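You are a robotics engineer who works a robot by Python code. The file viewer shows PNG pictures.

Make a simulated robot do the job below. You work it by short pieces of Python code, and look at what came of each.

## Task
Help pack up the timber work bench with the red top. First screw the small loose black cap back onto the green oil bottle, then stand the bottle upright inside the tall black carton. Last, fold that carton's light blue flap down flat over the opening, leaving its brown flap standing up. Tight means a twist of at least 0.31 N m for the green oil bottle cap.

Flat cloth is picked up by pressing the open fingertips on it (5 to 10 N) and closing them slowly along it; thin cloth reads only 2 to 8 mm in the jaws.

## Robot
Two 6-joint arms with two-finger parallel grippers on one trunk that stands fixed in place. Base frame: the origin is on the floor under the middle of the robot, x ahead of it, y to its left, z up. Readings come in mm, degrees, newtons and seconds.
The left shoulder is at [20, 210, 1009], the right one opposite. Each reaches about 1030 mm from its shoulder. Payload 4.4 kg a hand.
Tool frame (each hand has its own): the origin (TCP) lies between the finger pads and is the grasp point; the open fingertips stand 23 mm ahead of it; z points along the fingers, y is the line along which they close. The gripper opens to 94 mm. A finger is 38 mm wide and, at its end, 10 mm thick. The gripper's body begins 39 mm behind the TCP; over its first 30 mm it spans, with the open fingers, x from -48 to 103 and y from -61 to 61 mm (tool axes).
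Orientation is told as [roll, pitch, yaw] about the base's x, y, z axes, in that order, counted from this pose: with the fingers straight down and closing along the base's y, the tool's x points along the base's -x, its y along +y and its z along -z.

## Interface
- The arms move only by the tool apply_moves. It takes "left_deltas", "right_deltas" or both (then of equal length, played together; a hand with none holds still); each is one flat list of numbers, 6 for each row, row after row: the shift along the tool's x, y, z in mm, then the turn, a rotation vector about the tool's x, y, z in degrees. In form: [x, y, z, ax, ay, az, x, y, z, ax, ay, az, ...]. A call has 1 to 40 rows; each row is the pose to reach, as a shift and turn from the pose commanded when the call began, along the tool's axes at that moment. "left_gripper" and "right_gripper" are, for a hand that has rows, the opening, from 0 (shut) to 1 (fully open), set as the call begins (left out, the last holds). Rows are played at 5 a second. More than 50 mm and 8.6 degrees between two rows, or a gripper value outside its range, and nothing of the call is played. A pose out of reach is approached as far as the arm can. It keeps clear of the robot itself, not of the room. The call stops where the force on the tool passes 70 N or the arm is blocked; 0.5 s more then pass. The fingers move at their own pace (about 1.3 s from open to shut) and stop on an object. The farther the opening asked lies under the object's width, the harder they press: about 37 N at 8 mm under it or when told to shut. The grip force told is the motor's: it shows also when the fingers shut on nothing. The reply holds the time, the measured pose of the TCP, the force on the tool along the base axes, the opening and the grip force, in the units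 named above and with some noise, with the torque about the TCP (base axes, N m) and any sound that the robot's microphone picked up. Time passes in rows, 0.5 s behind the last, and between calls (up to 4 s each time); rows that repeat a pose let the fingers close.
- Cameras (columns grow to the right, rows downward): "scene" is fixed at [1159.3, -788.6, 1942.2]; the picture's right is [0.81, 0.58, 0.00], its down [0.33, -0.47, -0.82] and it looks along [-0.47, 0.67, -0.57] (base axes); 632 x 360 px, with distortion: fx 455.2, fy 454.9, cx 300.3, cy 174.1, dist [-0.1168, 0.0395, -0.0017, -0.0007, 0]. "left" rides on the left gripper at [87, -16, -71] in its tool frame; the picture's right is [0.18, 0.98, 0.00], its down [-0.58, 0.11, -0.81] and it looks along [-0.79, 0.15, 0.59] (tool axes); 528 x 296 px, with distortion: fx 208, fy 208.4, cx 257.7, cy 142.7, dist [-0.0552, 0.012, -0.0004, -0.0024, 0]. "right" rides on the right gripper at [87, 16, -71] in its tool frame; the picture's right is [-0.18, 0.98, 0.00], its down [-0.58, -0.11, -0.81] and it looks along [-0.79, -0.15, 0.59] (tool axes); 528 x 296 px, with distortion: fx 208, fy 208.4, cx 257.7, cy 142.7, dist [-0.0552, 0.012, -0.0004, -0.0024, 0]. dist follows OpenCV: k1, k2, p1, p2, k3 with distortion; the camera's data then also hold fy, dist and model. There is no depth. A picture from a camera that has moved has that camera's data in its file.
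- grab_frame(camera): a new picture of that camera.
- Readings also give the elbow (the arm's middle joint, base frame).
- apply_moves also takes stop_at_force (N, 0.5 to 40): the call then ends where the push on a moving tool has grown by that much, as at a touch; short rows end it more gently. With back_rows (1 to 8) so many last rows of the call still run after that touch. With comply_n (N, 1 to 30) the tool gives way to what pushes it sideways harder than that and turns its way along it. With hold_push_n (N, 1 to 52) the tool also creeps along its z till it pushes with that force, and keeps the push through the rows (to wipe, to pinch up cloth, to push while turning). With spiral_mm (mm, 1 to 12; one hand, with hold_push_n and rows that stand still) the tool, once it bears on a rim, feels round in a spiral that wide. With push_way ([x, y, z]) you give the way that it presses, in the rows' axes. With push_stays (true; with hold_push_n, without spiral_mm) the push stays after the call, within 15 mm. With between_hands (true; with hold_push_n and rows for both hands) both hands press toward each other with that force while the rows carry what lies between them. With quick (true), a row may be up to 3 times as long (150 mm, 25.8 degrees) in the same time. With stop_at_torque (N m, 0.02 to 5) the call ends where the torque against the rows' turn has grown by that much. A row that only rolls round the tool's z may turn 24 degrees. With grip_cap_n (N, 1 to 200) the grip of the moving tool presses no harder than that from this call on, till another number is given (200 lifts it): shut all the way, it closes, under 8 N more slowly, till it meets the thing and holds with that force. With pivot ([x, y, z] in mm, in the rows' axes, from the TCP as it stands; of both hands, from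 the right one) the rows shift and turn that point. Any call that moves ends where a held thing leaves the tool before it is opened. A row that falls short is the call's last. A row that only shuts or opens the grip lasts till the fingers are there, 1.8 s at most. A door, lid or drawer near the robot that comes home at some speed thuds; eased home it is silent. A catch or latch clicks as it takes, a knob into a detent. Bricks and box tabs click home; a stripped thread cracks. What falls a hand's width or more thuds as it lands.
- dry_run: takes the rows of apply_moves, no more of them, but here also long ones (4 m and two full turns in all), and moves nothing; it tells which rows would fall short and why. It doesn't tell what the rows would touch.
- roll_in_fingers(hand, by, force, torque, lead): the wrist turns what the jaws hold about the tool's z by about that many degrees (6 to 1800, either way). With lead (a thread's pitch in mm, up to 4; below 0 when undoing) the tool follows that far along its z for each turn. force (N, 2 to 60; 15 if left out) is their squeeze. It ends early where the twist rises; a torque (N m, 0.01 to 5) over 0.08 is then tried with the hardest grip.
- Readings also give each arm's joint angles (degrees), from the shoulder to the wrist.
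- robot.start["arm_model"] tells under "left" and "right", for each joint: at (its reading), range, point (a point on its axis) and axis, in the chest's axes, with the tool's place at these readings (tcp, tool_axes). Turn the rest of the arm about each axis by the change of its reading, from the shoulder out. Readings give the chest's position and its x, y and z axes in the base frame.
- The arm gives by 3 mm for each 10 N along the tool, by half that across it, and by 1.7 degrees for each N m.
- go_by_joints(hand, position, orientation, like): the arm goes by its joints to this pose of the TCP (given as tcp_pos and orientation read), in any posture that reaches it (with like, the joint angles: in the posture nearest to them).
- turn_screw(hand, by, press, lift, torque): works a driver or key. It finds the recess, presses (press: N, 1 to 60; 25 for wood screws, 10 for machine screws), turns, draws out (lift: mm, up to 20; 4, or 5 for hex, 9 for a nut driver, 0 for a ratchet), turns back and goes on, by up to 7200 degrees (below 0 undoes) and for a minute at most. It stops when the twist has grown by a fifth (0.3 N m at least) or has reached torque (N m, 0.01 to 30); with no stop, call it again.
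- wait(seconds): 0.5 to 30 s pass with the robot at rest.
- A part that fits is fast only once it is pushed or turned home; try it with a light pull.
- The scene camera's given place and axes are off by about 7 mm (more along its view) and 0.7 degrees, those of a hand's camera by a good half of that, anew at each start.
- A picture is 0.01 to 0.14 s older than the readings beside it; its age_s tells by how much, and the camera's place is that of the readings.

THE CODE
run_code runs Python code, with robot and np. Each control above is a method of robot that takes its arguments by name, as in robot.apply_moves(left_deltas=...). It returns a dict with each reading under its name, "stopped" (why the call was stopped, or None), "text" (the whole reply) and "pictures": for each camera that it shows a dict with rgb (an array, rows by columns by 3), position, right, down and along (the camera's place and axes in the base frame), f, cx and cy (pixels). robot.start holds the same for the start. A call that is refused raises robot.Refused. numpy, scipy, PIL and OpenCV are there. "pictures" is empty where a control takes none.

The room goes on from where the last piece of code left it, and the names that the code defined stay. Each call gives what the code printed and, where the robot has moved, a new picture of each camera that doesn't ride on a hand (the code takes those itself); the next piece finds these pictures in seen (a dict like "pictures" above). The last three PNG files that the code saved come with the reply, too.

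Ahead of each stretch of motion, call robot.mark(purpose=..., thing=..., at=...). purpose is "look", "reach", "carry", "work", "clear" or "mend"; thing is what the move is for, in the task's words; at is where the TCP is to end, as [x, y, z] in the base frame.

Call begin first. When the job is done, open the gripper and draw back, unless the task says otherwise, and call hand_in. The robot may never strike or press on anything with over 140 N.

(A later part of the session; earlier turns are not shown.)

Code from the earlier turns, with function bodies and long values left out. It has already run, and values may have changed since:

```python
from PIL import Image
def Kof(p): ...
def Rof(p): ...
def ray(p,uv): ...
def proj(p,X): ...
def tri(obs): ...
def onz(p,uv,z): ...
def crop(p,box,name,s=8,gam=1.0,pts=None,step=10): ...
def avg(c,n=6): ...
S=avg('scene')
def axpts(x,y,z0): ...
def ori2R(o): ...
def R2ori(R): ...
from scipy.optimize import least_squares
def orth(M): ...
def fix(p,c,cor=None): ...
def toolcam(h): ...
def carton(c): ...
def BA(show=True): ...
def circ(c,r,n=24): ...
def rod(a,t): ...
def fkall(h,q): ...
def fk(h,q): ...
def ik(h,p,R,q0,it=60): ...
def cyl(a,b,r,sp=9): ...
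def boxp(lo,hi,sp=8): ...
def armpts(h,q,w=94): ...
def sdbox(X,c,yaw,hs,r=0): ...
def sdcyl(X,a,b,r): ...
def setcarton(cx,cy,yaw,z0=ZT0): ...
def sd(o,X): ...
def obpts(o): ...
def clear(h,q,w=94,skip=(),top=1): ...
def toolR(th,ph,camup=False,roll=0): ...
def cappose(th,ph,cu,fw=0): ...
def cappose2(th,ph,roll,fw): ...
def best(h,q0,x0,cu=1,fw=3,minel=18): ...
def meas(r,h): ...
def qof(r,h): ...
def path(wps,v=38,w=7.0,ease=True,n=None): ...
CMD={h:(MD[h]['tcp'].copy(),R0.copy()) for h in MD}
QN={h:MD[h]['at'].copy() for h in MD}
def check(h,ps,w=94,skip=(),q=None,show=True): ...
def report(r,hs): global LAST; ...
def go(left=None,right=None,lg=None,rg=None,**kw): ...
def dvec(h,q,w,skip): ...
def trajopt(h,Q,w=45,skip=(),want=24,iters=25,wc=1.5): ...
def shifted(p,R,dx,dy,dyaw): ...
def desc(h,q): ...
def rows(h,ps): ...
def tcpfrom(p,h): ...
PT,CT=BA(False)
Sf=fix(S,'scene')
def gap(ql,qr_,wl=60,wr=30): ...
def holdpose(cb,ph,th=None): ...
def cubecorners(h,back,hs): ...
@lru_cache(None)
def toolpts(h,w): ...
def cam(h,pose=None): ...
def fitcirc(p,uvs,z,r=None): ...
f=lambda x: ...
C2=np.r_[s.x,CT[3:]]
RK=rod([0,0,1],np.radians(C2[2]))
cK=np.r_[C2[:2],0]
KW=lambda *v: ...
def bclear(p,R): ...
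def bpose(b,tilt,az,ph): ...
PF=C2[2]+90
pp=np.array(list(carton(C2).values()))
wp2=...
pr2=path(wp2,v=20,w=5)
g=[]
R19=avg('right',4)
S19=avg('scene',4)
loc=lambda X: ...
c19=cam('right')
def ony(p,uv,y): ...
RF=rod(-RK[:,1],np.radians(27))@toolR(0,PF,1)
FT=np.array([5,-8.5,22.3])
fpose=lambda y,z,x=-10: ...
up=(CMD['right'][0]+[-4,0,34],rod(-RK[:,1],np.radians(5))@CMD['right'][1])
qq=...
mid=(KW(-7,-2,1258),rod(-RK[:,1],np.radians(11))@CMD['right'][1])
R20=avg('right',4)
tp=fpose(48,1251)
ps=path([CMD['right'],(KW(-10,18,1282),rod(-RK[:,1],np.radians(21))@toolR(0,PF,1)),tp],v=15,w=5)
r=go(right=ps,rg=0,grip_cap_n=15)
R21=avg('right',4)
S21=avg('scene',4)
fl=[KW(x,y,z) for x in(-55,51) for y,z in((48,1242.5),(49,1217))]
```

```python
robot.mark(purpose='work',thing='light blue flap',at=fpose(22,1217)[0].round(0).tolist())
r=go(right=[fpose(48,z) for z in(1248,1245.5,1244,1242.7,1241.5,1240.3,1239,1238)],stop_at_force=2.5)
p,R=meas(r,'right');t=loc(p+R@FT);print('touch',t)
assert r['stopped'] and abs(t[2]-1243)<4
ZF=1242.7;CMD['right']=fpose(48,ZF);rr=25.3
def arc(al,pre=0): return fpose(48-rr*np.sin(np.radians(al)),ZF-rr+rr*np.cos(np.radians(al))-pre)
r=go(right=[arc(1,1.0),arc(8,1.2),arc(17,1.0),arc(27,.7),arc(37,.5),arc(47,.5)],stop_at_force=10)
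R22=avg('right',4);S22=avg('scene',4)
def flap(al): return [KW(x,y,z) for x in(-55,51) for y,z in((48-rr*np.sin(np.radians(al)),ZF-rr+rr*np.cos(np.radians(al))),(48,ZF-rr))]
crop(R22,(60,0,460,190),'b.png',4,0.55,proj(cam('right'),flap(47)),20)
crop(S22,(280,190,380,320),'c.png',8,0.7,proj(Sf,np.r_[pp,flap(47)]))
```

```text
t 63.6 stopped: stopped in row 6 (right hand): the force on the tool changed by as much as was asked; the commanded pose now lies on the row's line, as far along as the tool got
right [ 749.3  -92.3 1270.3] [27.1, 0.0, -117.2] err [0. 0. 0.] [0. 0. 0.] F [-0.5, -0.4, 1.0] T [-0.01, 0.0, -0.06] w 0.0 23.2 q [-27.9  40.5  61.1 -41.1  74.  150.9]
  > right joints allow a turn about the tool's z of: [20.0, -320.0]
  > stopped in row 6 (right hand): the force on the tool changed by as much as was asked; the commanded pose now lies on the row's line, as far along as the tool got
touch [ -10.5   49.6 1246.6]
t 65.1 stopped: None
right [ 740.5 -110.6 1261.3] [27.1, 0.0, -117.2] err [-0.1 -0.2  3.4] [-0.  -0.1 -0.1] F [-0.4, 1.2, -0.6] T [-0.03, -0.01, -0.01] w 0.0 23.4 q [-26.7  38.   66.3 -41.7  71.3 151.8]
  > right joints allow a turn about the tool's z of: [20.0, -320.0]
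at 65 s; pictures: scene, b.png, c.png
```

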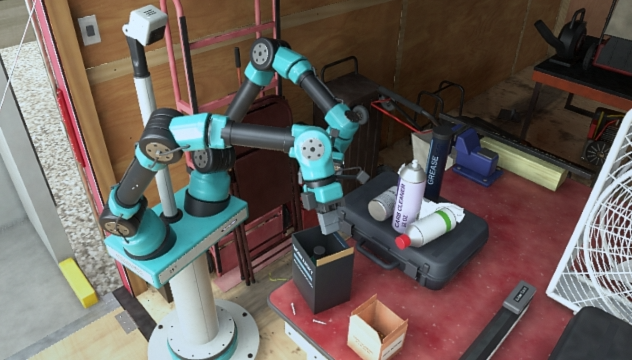

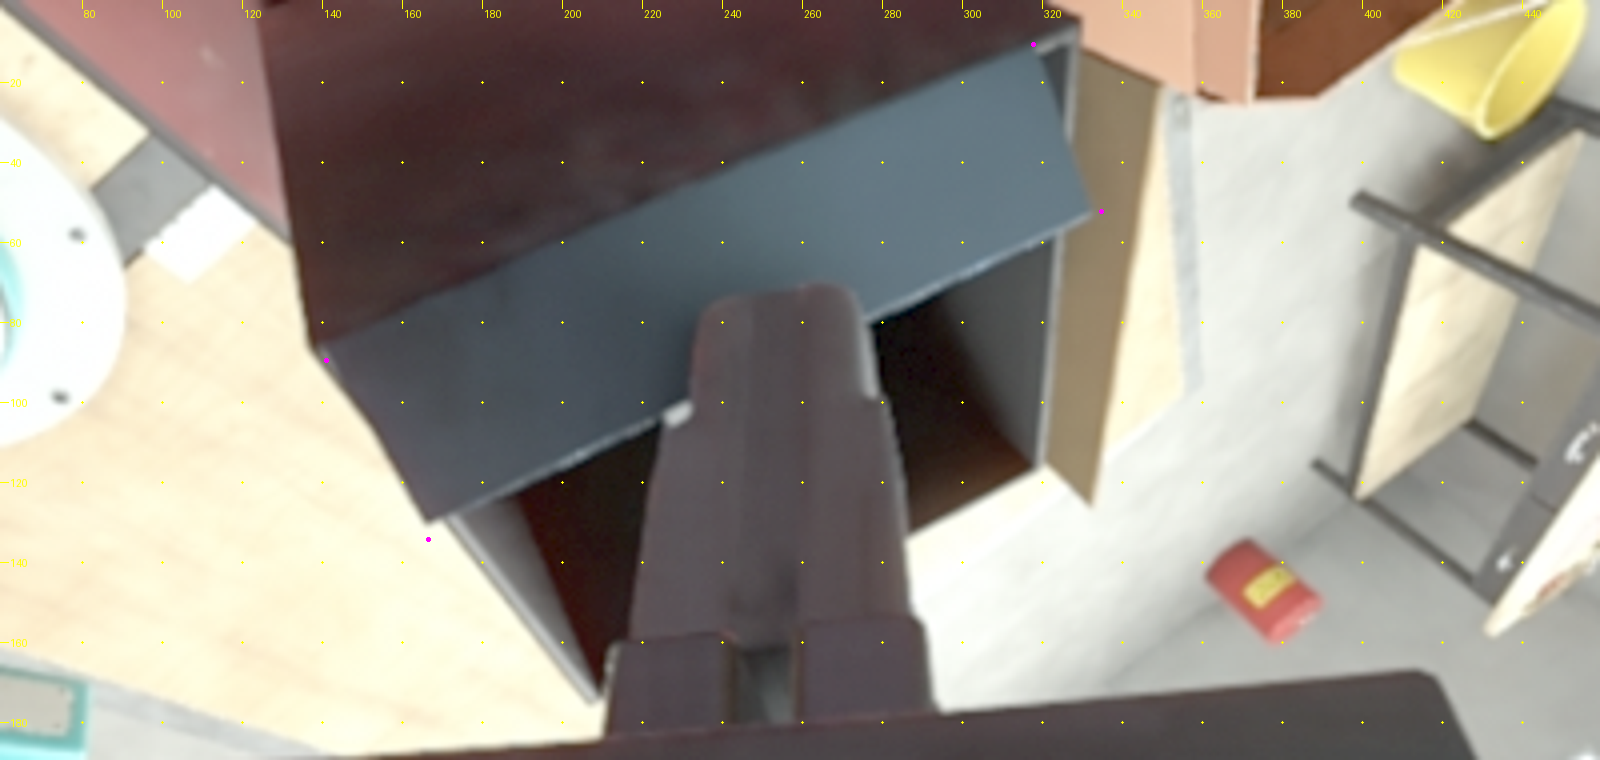

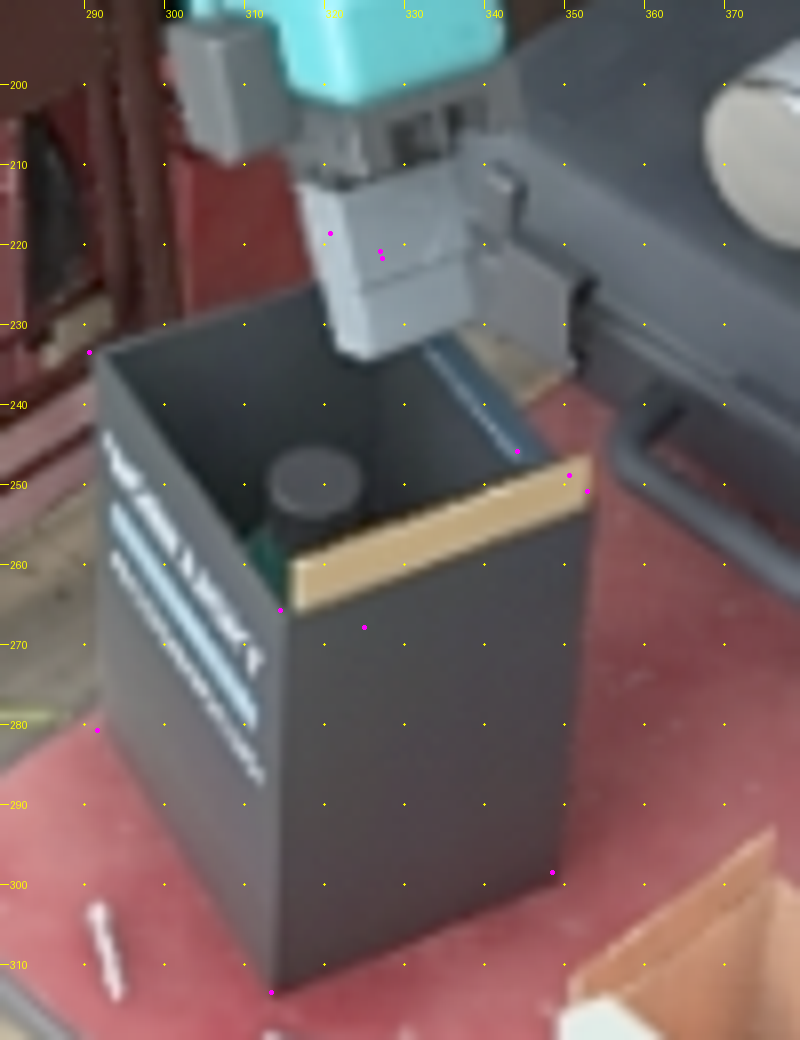

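```python
def arc(al,pre=0,dy=0): return fpose(48-dy-rr*np.sin(np.radians(al)),ZF-rr+rr*np.cos(np.radians(al))-pre)
r=go(right=[arc(55,0,1),arc(64,0,1.5),arc(73,0,2),arc(82,0,2),arc(88,0,2),arc(93,0,2)],stop_at_force=4)
R23=avg('right',4);S23=avg('scene',4);L23=avg('left',4)
crop(R23,(60,0,460,190),'b.png',4,0.55,proj(cam('right'),flap(90)),20)
crop(S23,(280,190,380,320),'c.png',8,0.7,proj(Sf,np.r_[pp,flap(90)]))
```

```text
t 66.7 stopped: None
right [ 737.2 -118.5 1244.1] [27.2, 0.1, -117.2] err [ 0.5 -0.3  4.3] [-0.  -0.2 -0.1] F [0.1, -0.2, 2.9] T [0.03, 0.0, -0.01] w 0.0 22.9 q [-25.8  36.5  71.  -42.6  68.2 153.6]
  > right joints allow a turn about the tool's z of: [10.0, -320.0]
  > heard: thud
at 67 s; pictures: scene, b.png, c.png
```

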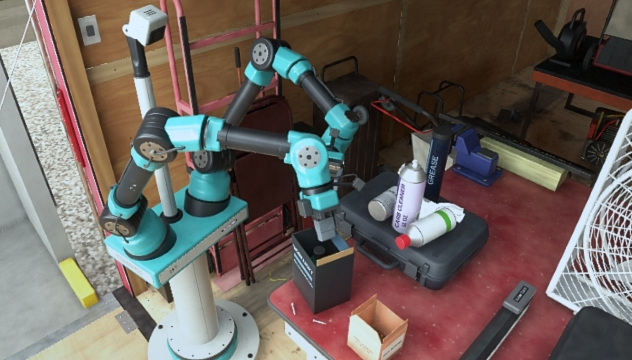

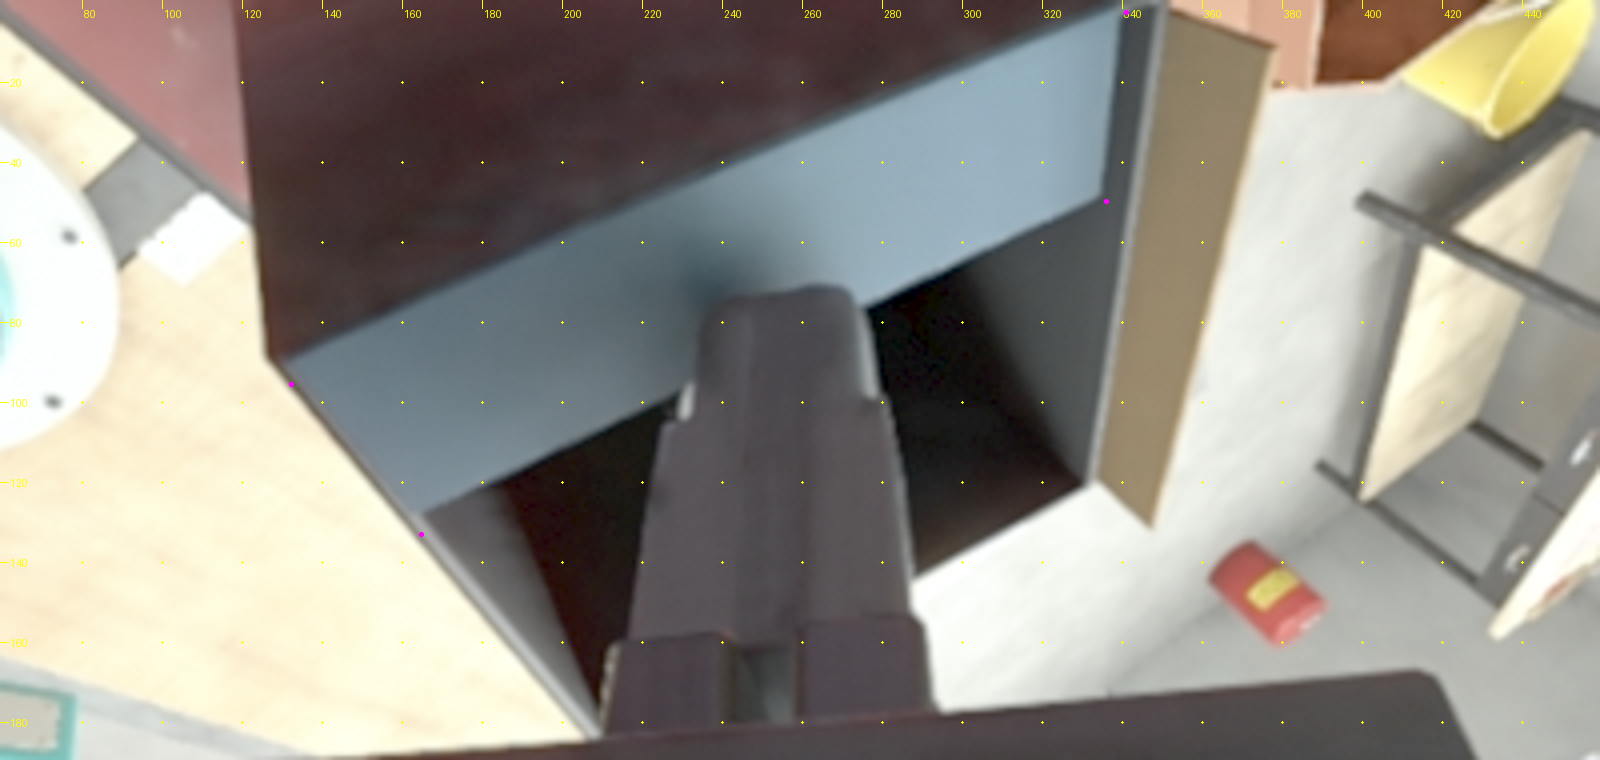

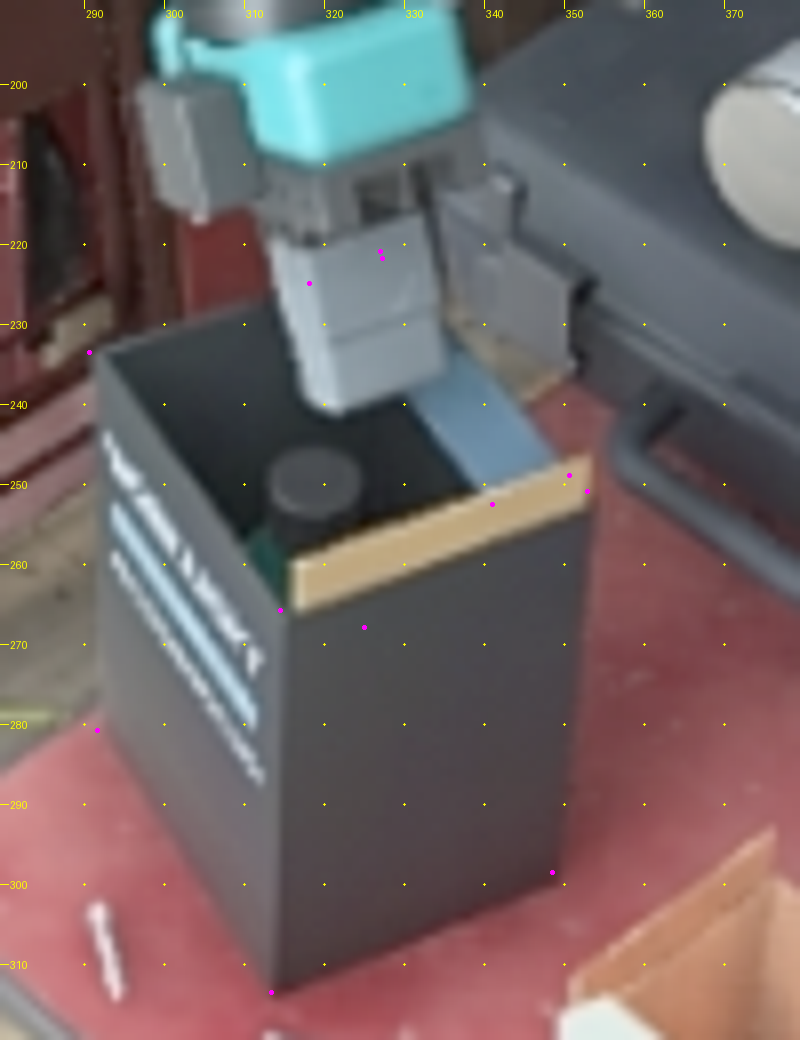

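```python
tp=(CMD['right'][0]+[-14,-3,42],RF)
robot.mark(purpose='clear',thing='light blue flap',at=tp[0].round(0).tolist())
r=go(right=path([CMD['right'],(CMD['right'][0]+[-1,0,12],RF),tp],v=22))
R24=avg('right',5);S24=avg('scene',6);L24=avg('left',5)
crop(R24,(60,0,460,190),'a.png',4,0.55,proj(fix(R24,'right'),flap(90)),20)
crop(S24,(280,205,370,320),'b.png',10,0.7,proj(Sf,np.r_[pp,flap(90)]))
im=Image.new('RGB',(1600,1060))
for i,p in enumerate((S,S24)): im.paste(Image.fromarray(p['rgb']).crop((232,95,632,360)).resize((800,530),Image.LANCZOS),(800*i,0))
im.paste(Image.fromarray(np.clip(np.abs(S['rgb'].astype(int)-S24['rgb'])*3,0,255).astype(np.uint8)).crop((232,95,632,360)).resize((800,530)),(0,530))
im.paste(Image.fromarray(L24['rgb']).resize((800,448)),(800,530));im.save('c.png')
```

```text
t 68.1 stopped: None
right [ 722.7 -123.7 1285.6] [27.1, 0.0, -117.2] err [ 0.  -2.5  3.8] [-0.  -0.1 -0.1] F [0.2, -0.6, 0.1] T [0.04, -0.01, 0.01] w 0.0 23.3 q [-27.3  35.   67.5 -41.3  73.  151.1]
  > right joints allow a turn about the tool's z of: [20.0, -320.0]
at 68 s; pictures: scene, a.png, b.png, c.png
```

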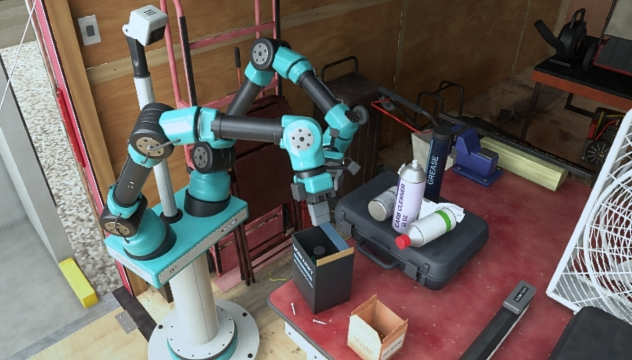

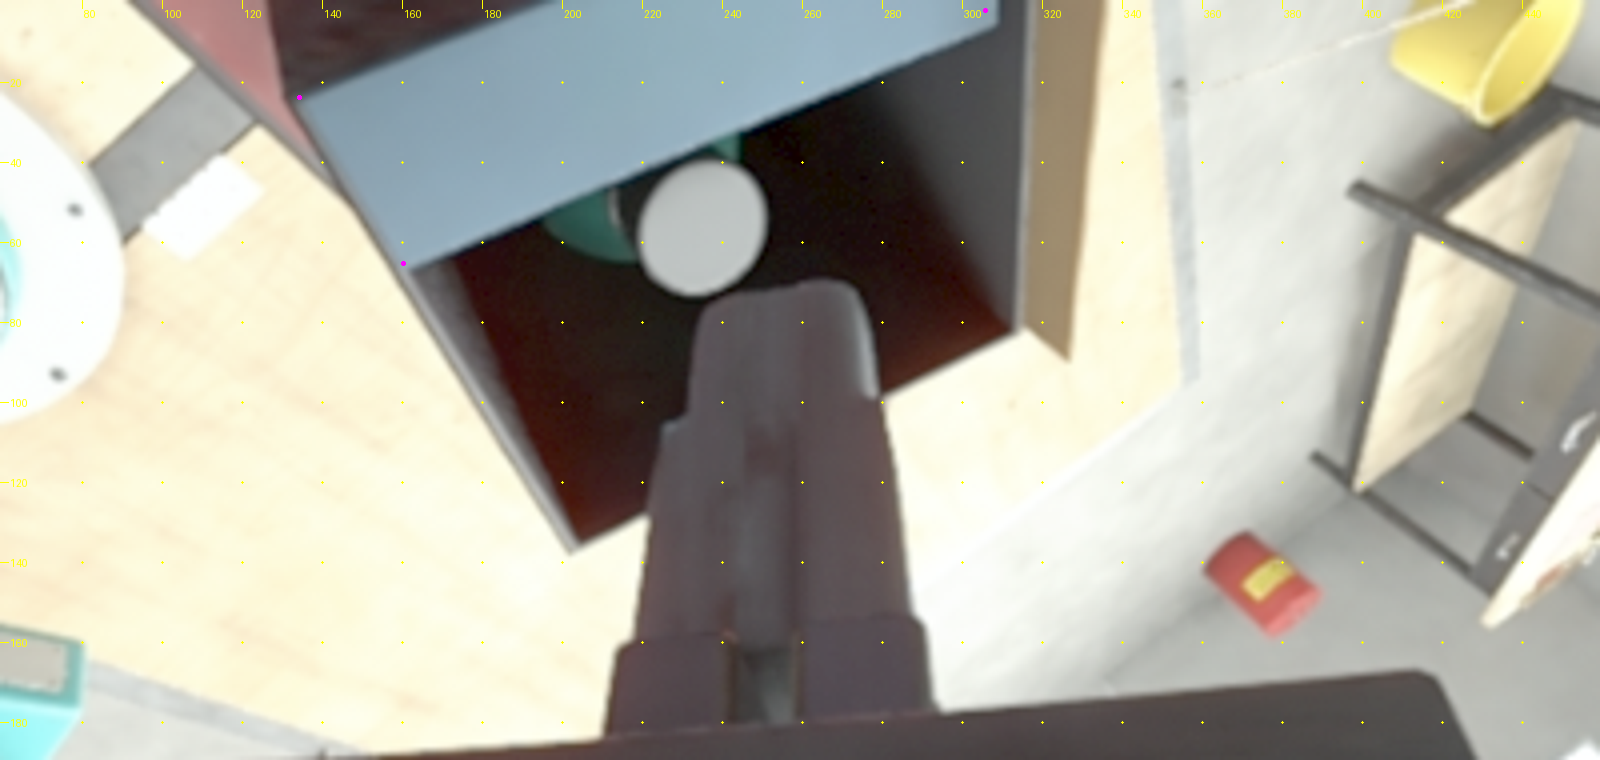

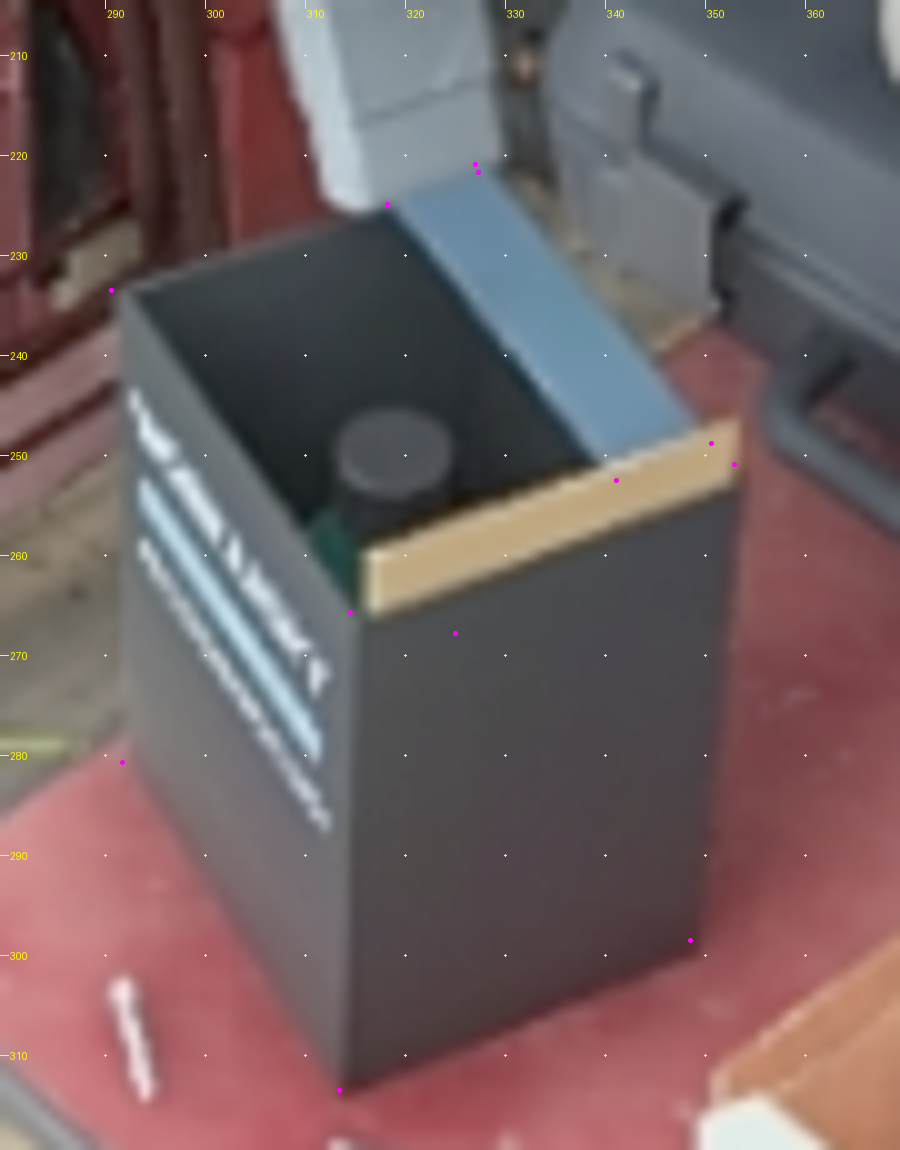

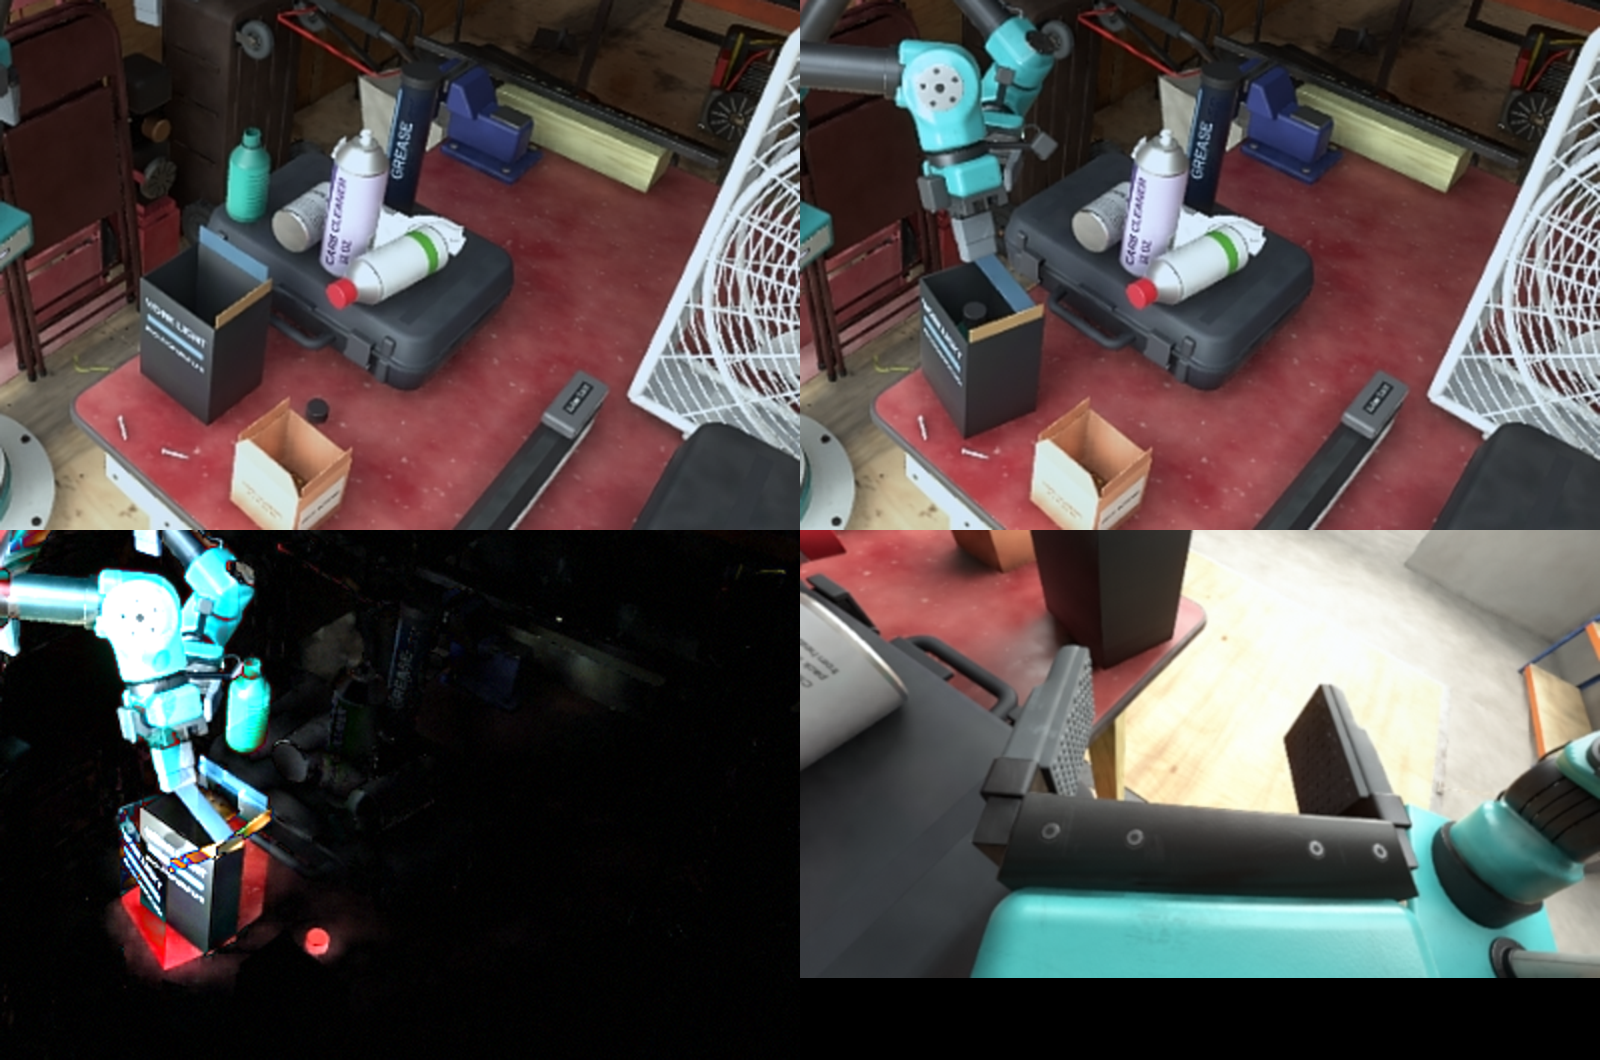

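```python
tp=(np.array([600,-150,1370.]),RF)
robot.mark(purpose='clear',thing='tall black carton',at=tp[0].round(0).tolist())
ps=path([CMD['right'],(np.array([690,-130,1335.]),RF),tp],v=32);qq=QN['right'];g=[]
for a in ps:
    qq,e=ik('right',*a,qq);g.append((clear('right',qq,94,['bottle','neck','blue'])[0],gap(QN['left'],qq,90,94),20-e))
print(np.min(g,0));assert np.min(g)>15
r=go(right=ps,rg=94)
S25=avg('scene',6)
def edge(p,y):
    b=p['rgb'][y,328:343,2].astype(float);m=(b[:3].mean()+b.max())/2;i=np.argmax(b>m);return round(328+i-1+(m-b[i-1])/(b[i]-b[i-1]),2)
for p in(S23,S24,S25): print([edge(p,y) for y in(243,245,247,249)])
ob={'tA':(291.8,233.4),'tB':(315,266),'bB':(313.8,314),'bC':(349.3,300),'bA':(292.7,280.3)}
s=least_squares(lambda x:np.concatenate([proj(Sf,carton(np.r_[x,CT[3:]])[k])[0]-uv for k,uv in ob.items()]),C2[:3])
print('carton moved',np.linalg.norm(s.x[:2]-CT[:2]).round(1),'turned',(s.x[2]-CT[2]).round(1))
print('cap top',tri([(Sf,(318.9,249.7)),(fix(R24,'right'),(235.3,56.3))]))
crop(S25,(275,200,375,325),'a.png',9,0.7)
```

```text
[ 26.7        141.6         19.98359018]
t 70.1 stopped: None
right [ 600.5 -150.5 1372.5] [27.3, 0.2, -117.2] err [ 0.5 -0.5  2.5] [ 0.  -0.4 -0.1] F [0.6, 0.2, 0.1] T [0.0, 0.03, 0.03] w 93.6 0.1 q [-33.3  19.2  79.8 -40.8  79.2 153.3]
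  > right joints allow a turn about the tool's z of: [20.0, -320.0]
[np.float64(333.36), np.float64(334.71), np.float64(336.41), np.float64(337.71)]
[np.float64(333.24), np.float64(334.67), np.float64(336.39), np.float64(337.66)]
[np.float64(333.24), np.float64(334.7), np.float64(336.4), np.float64(337.7)]
carton moved 36.8 turned -17.0
cap top (array([ 736.7, -142. , 1194. ]), [0.9, 0.9])
at 70 s; pictures: scene, a.png
```

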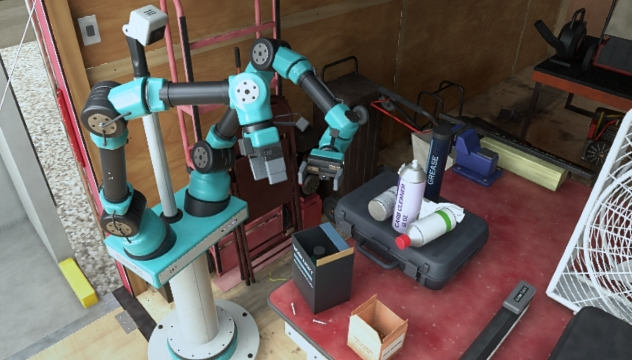

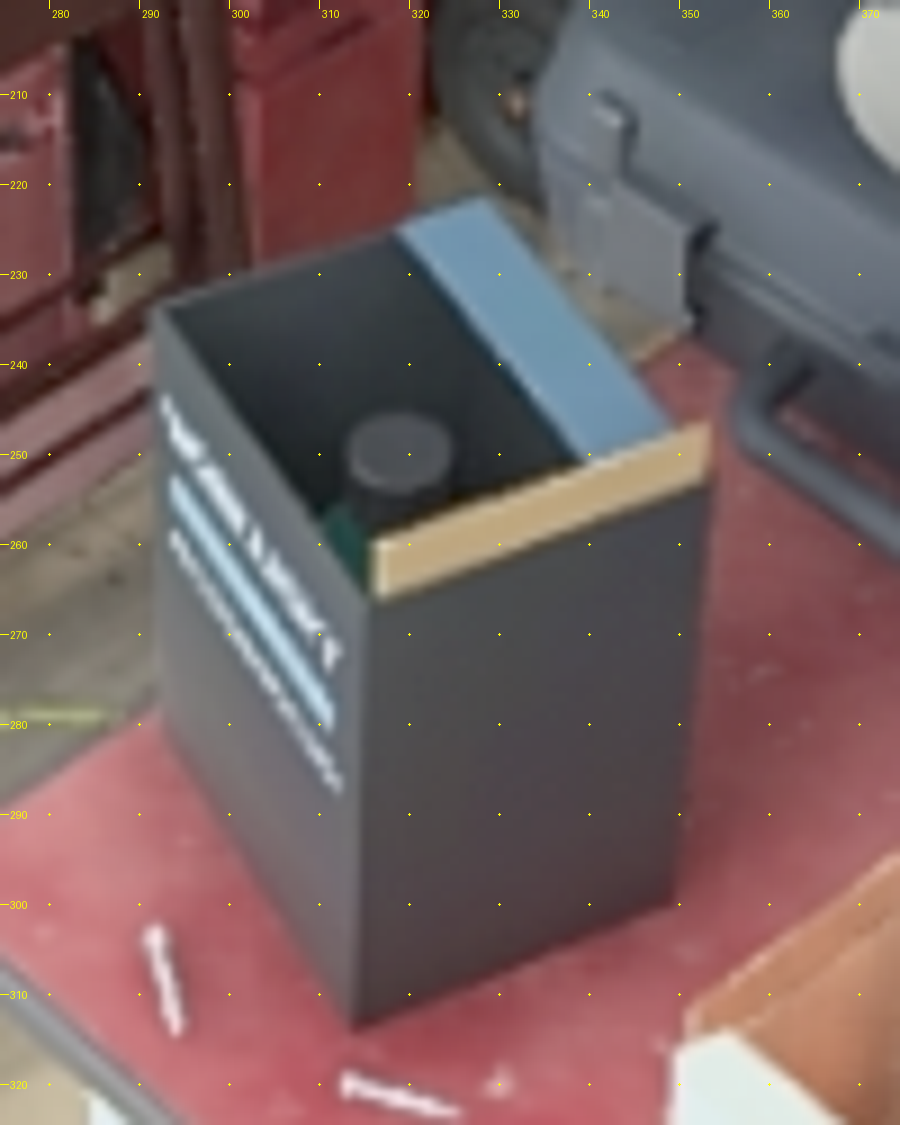

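Request:
hand_in()

```text
Handed in.
```

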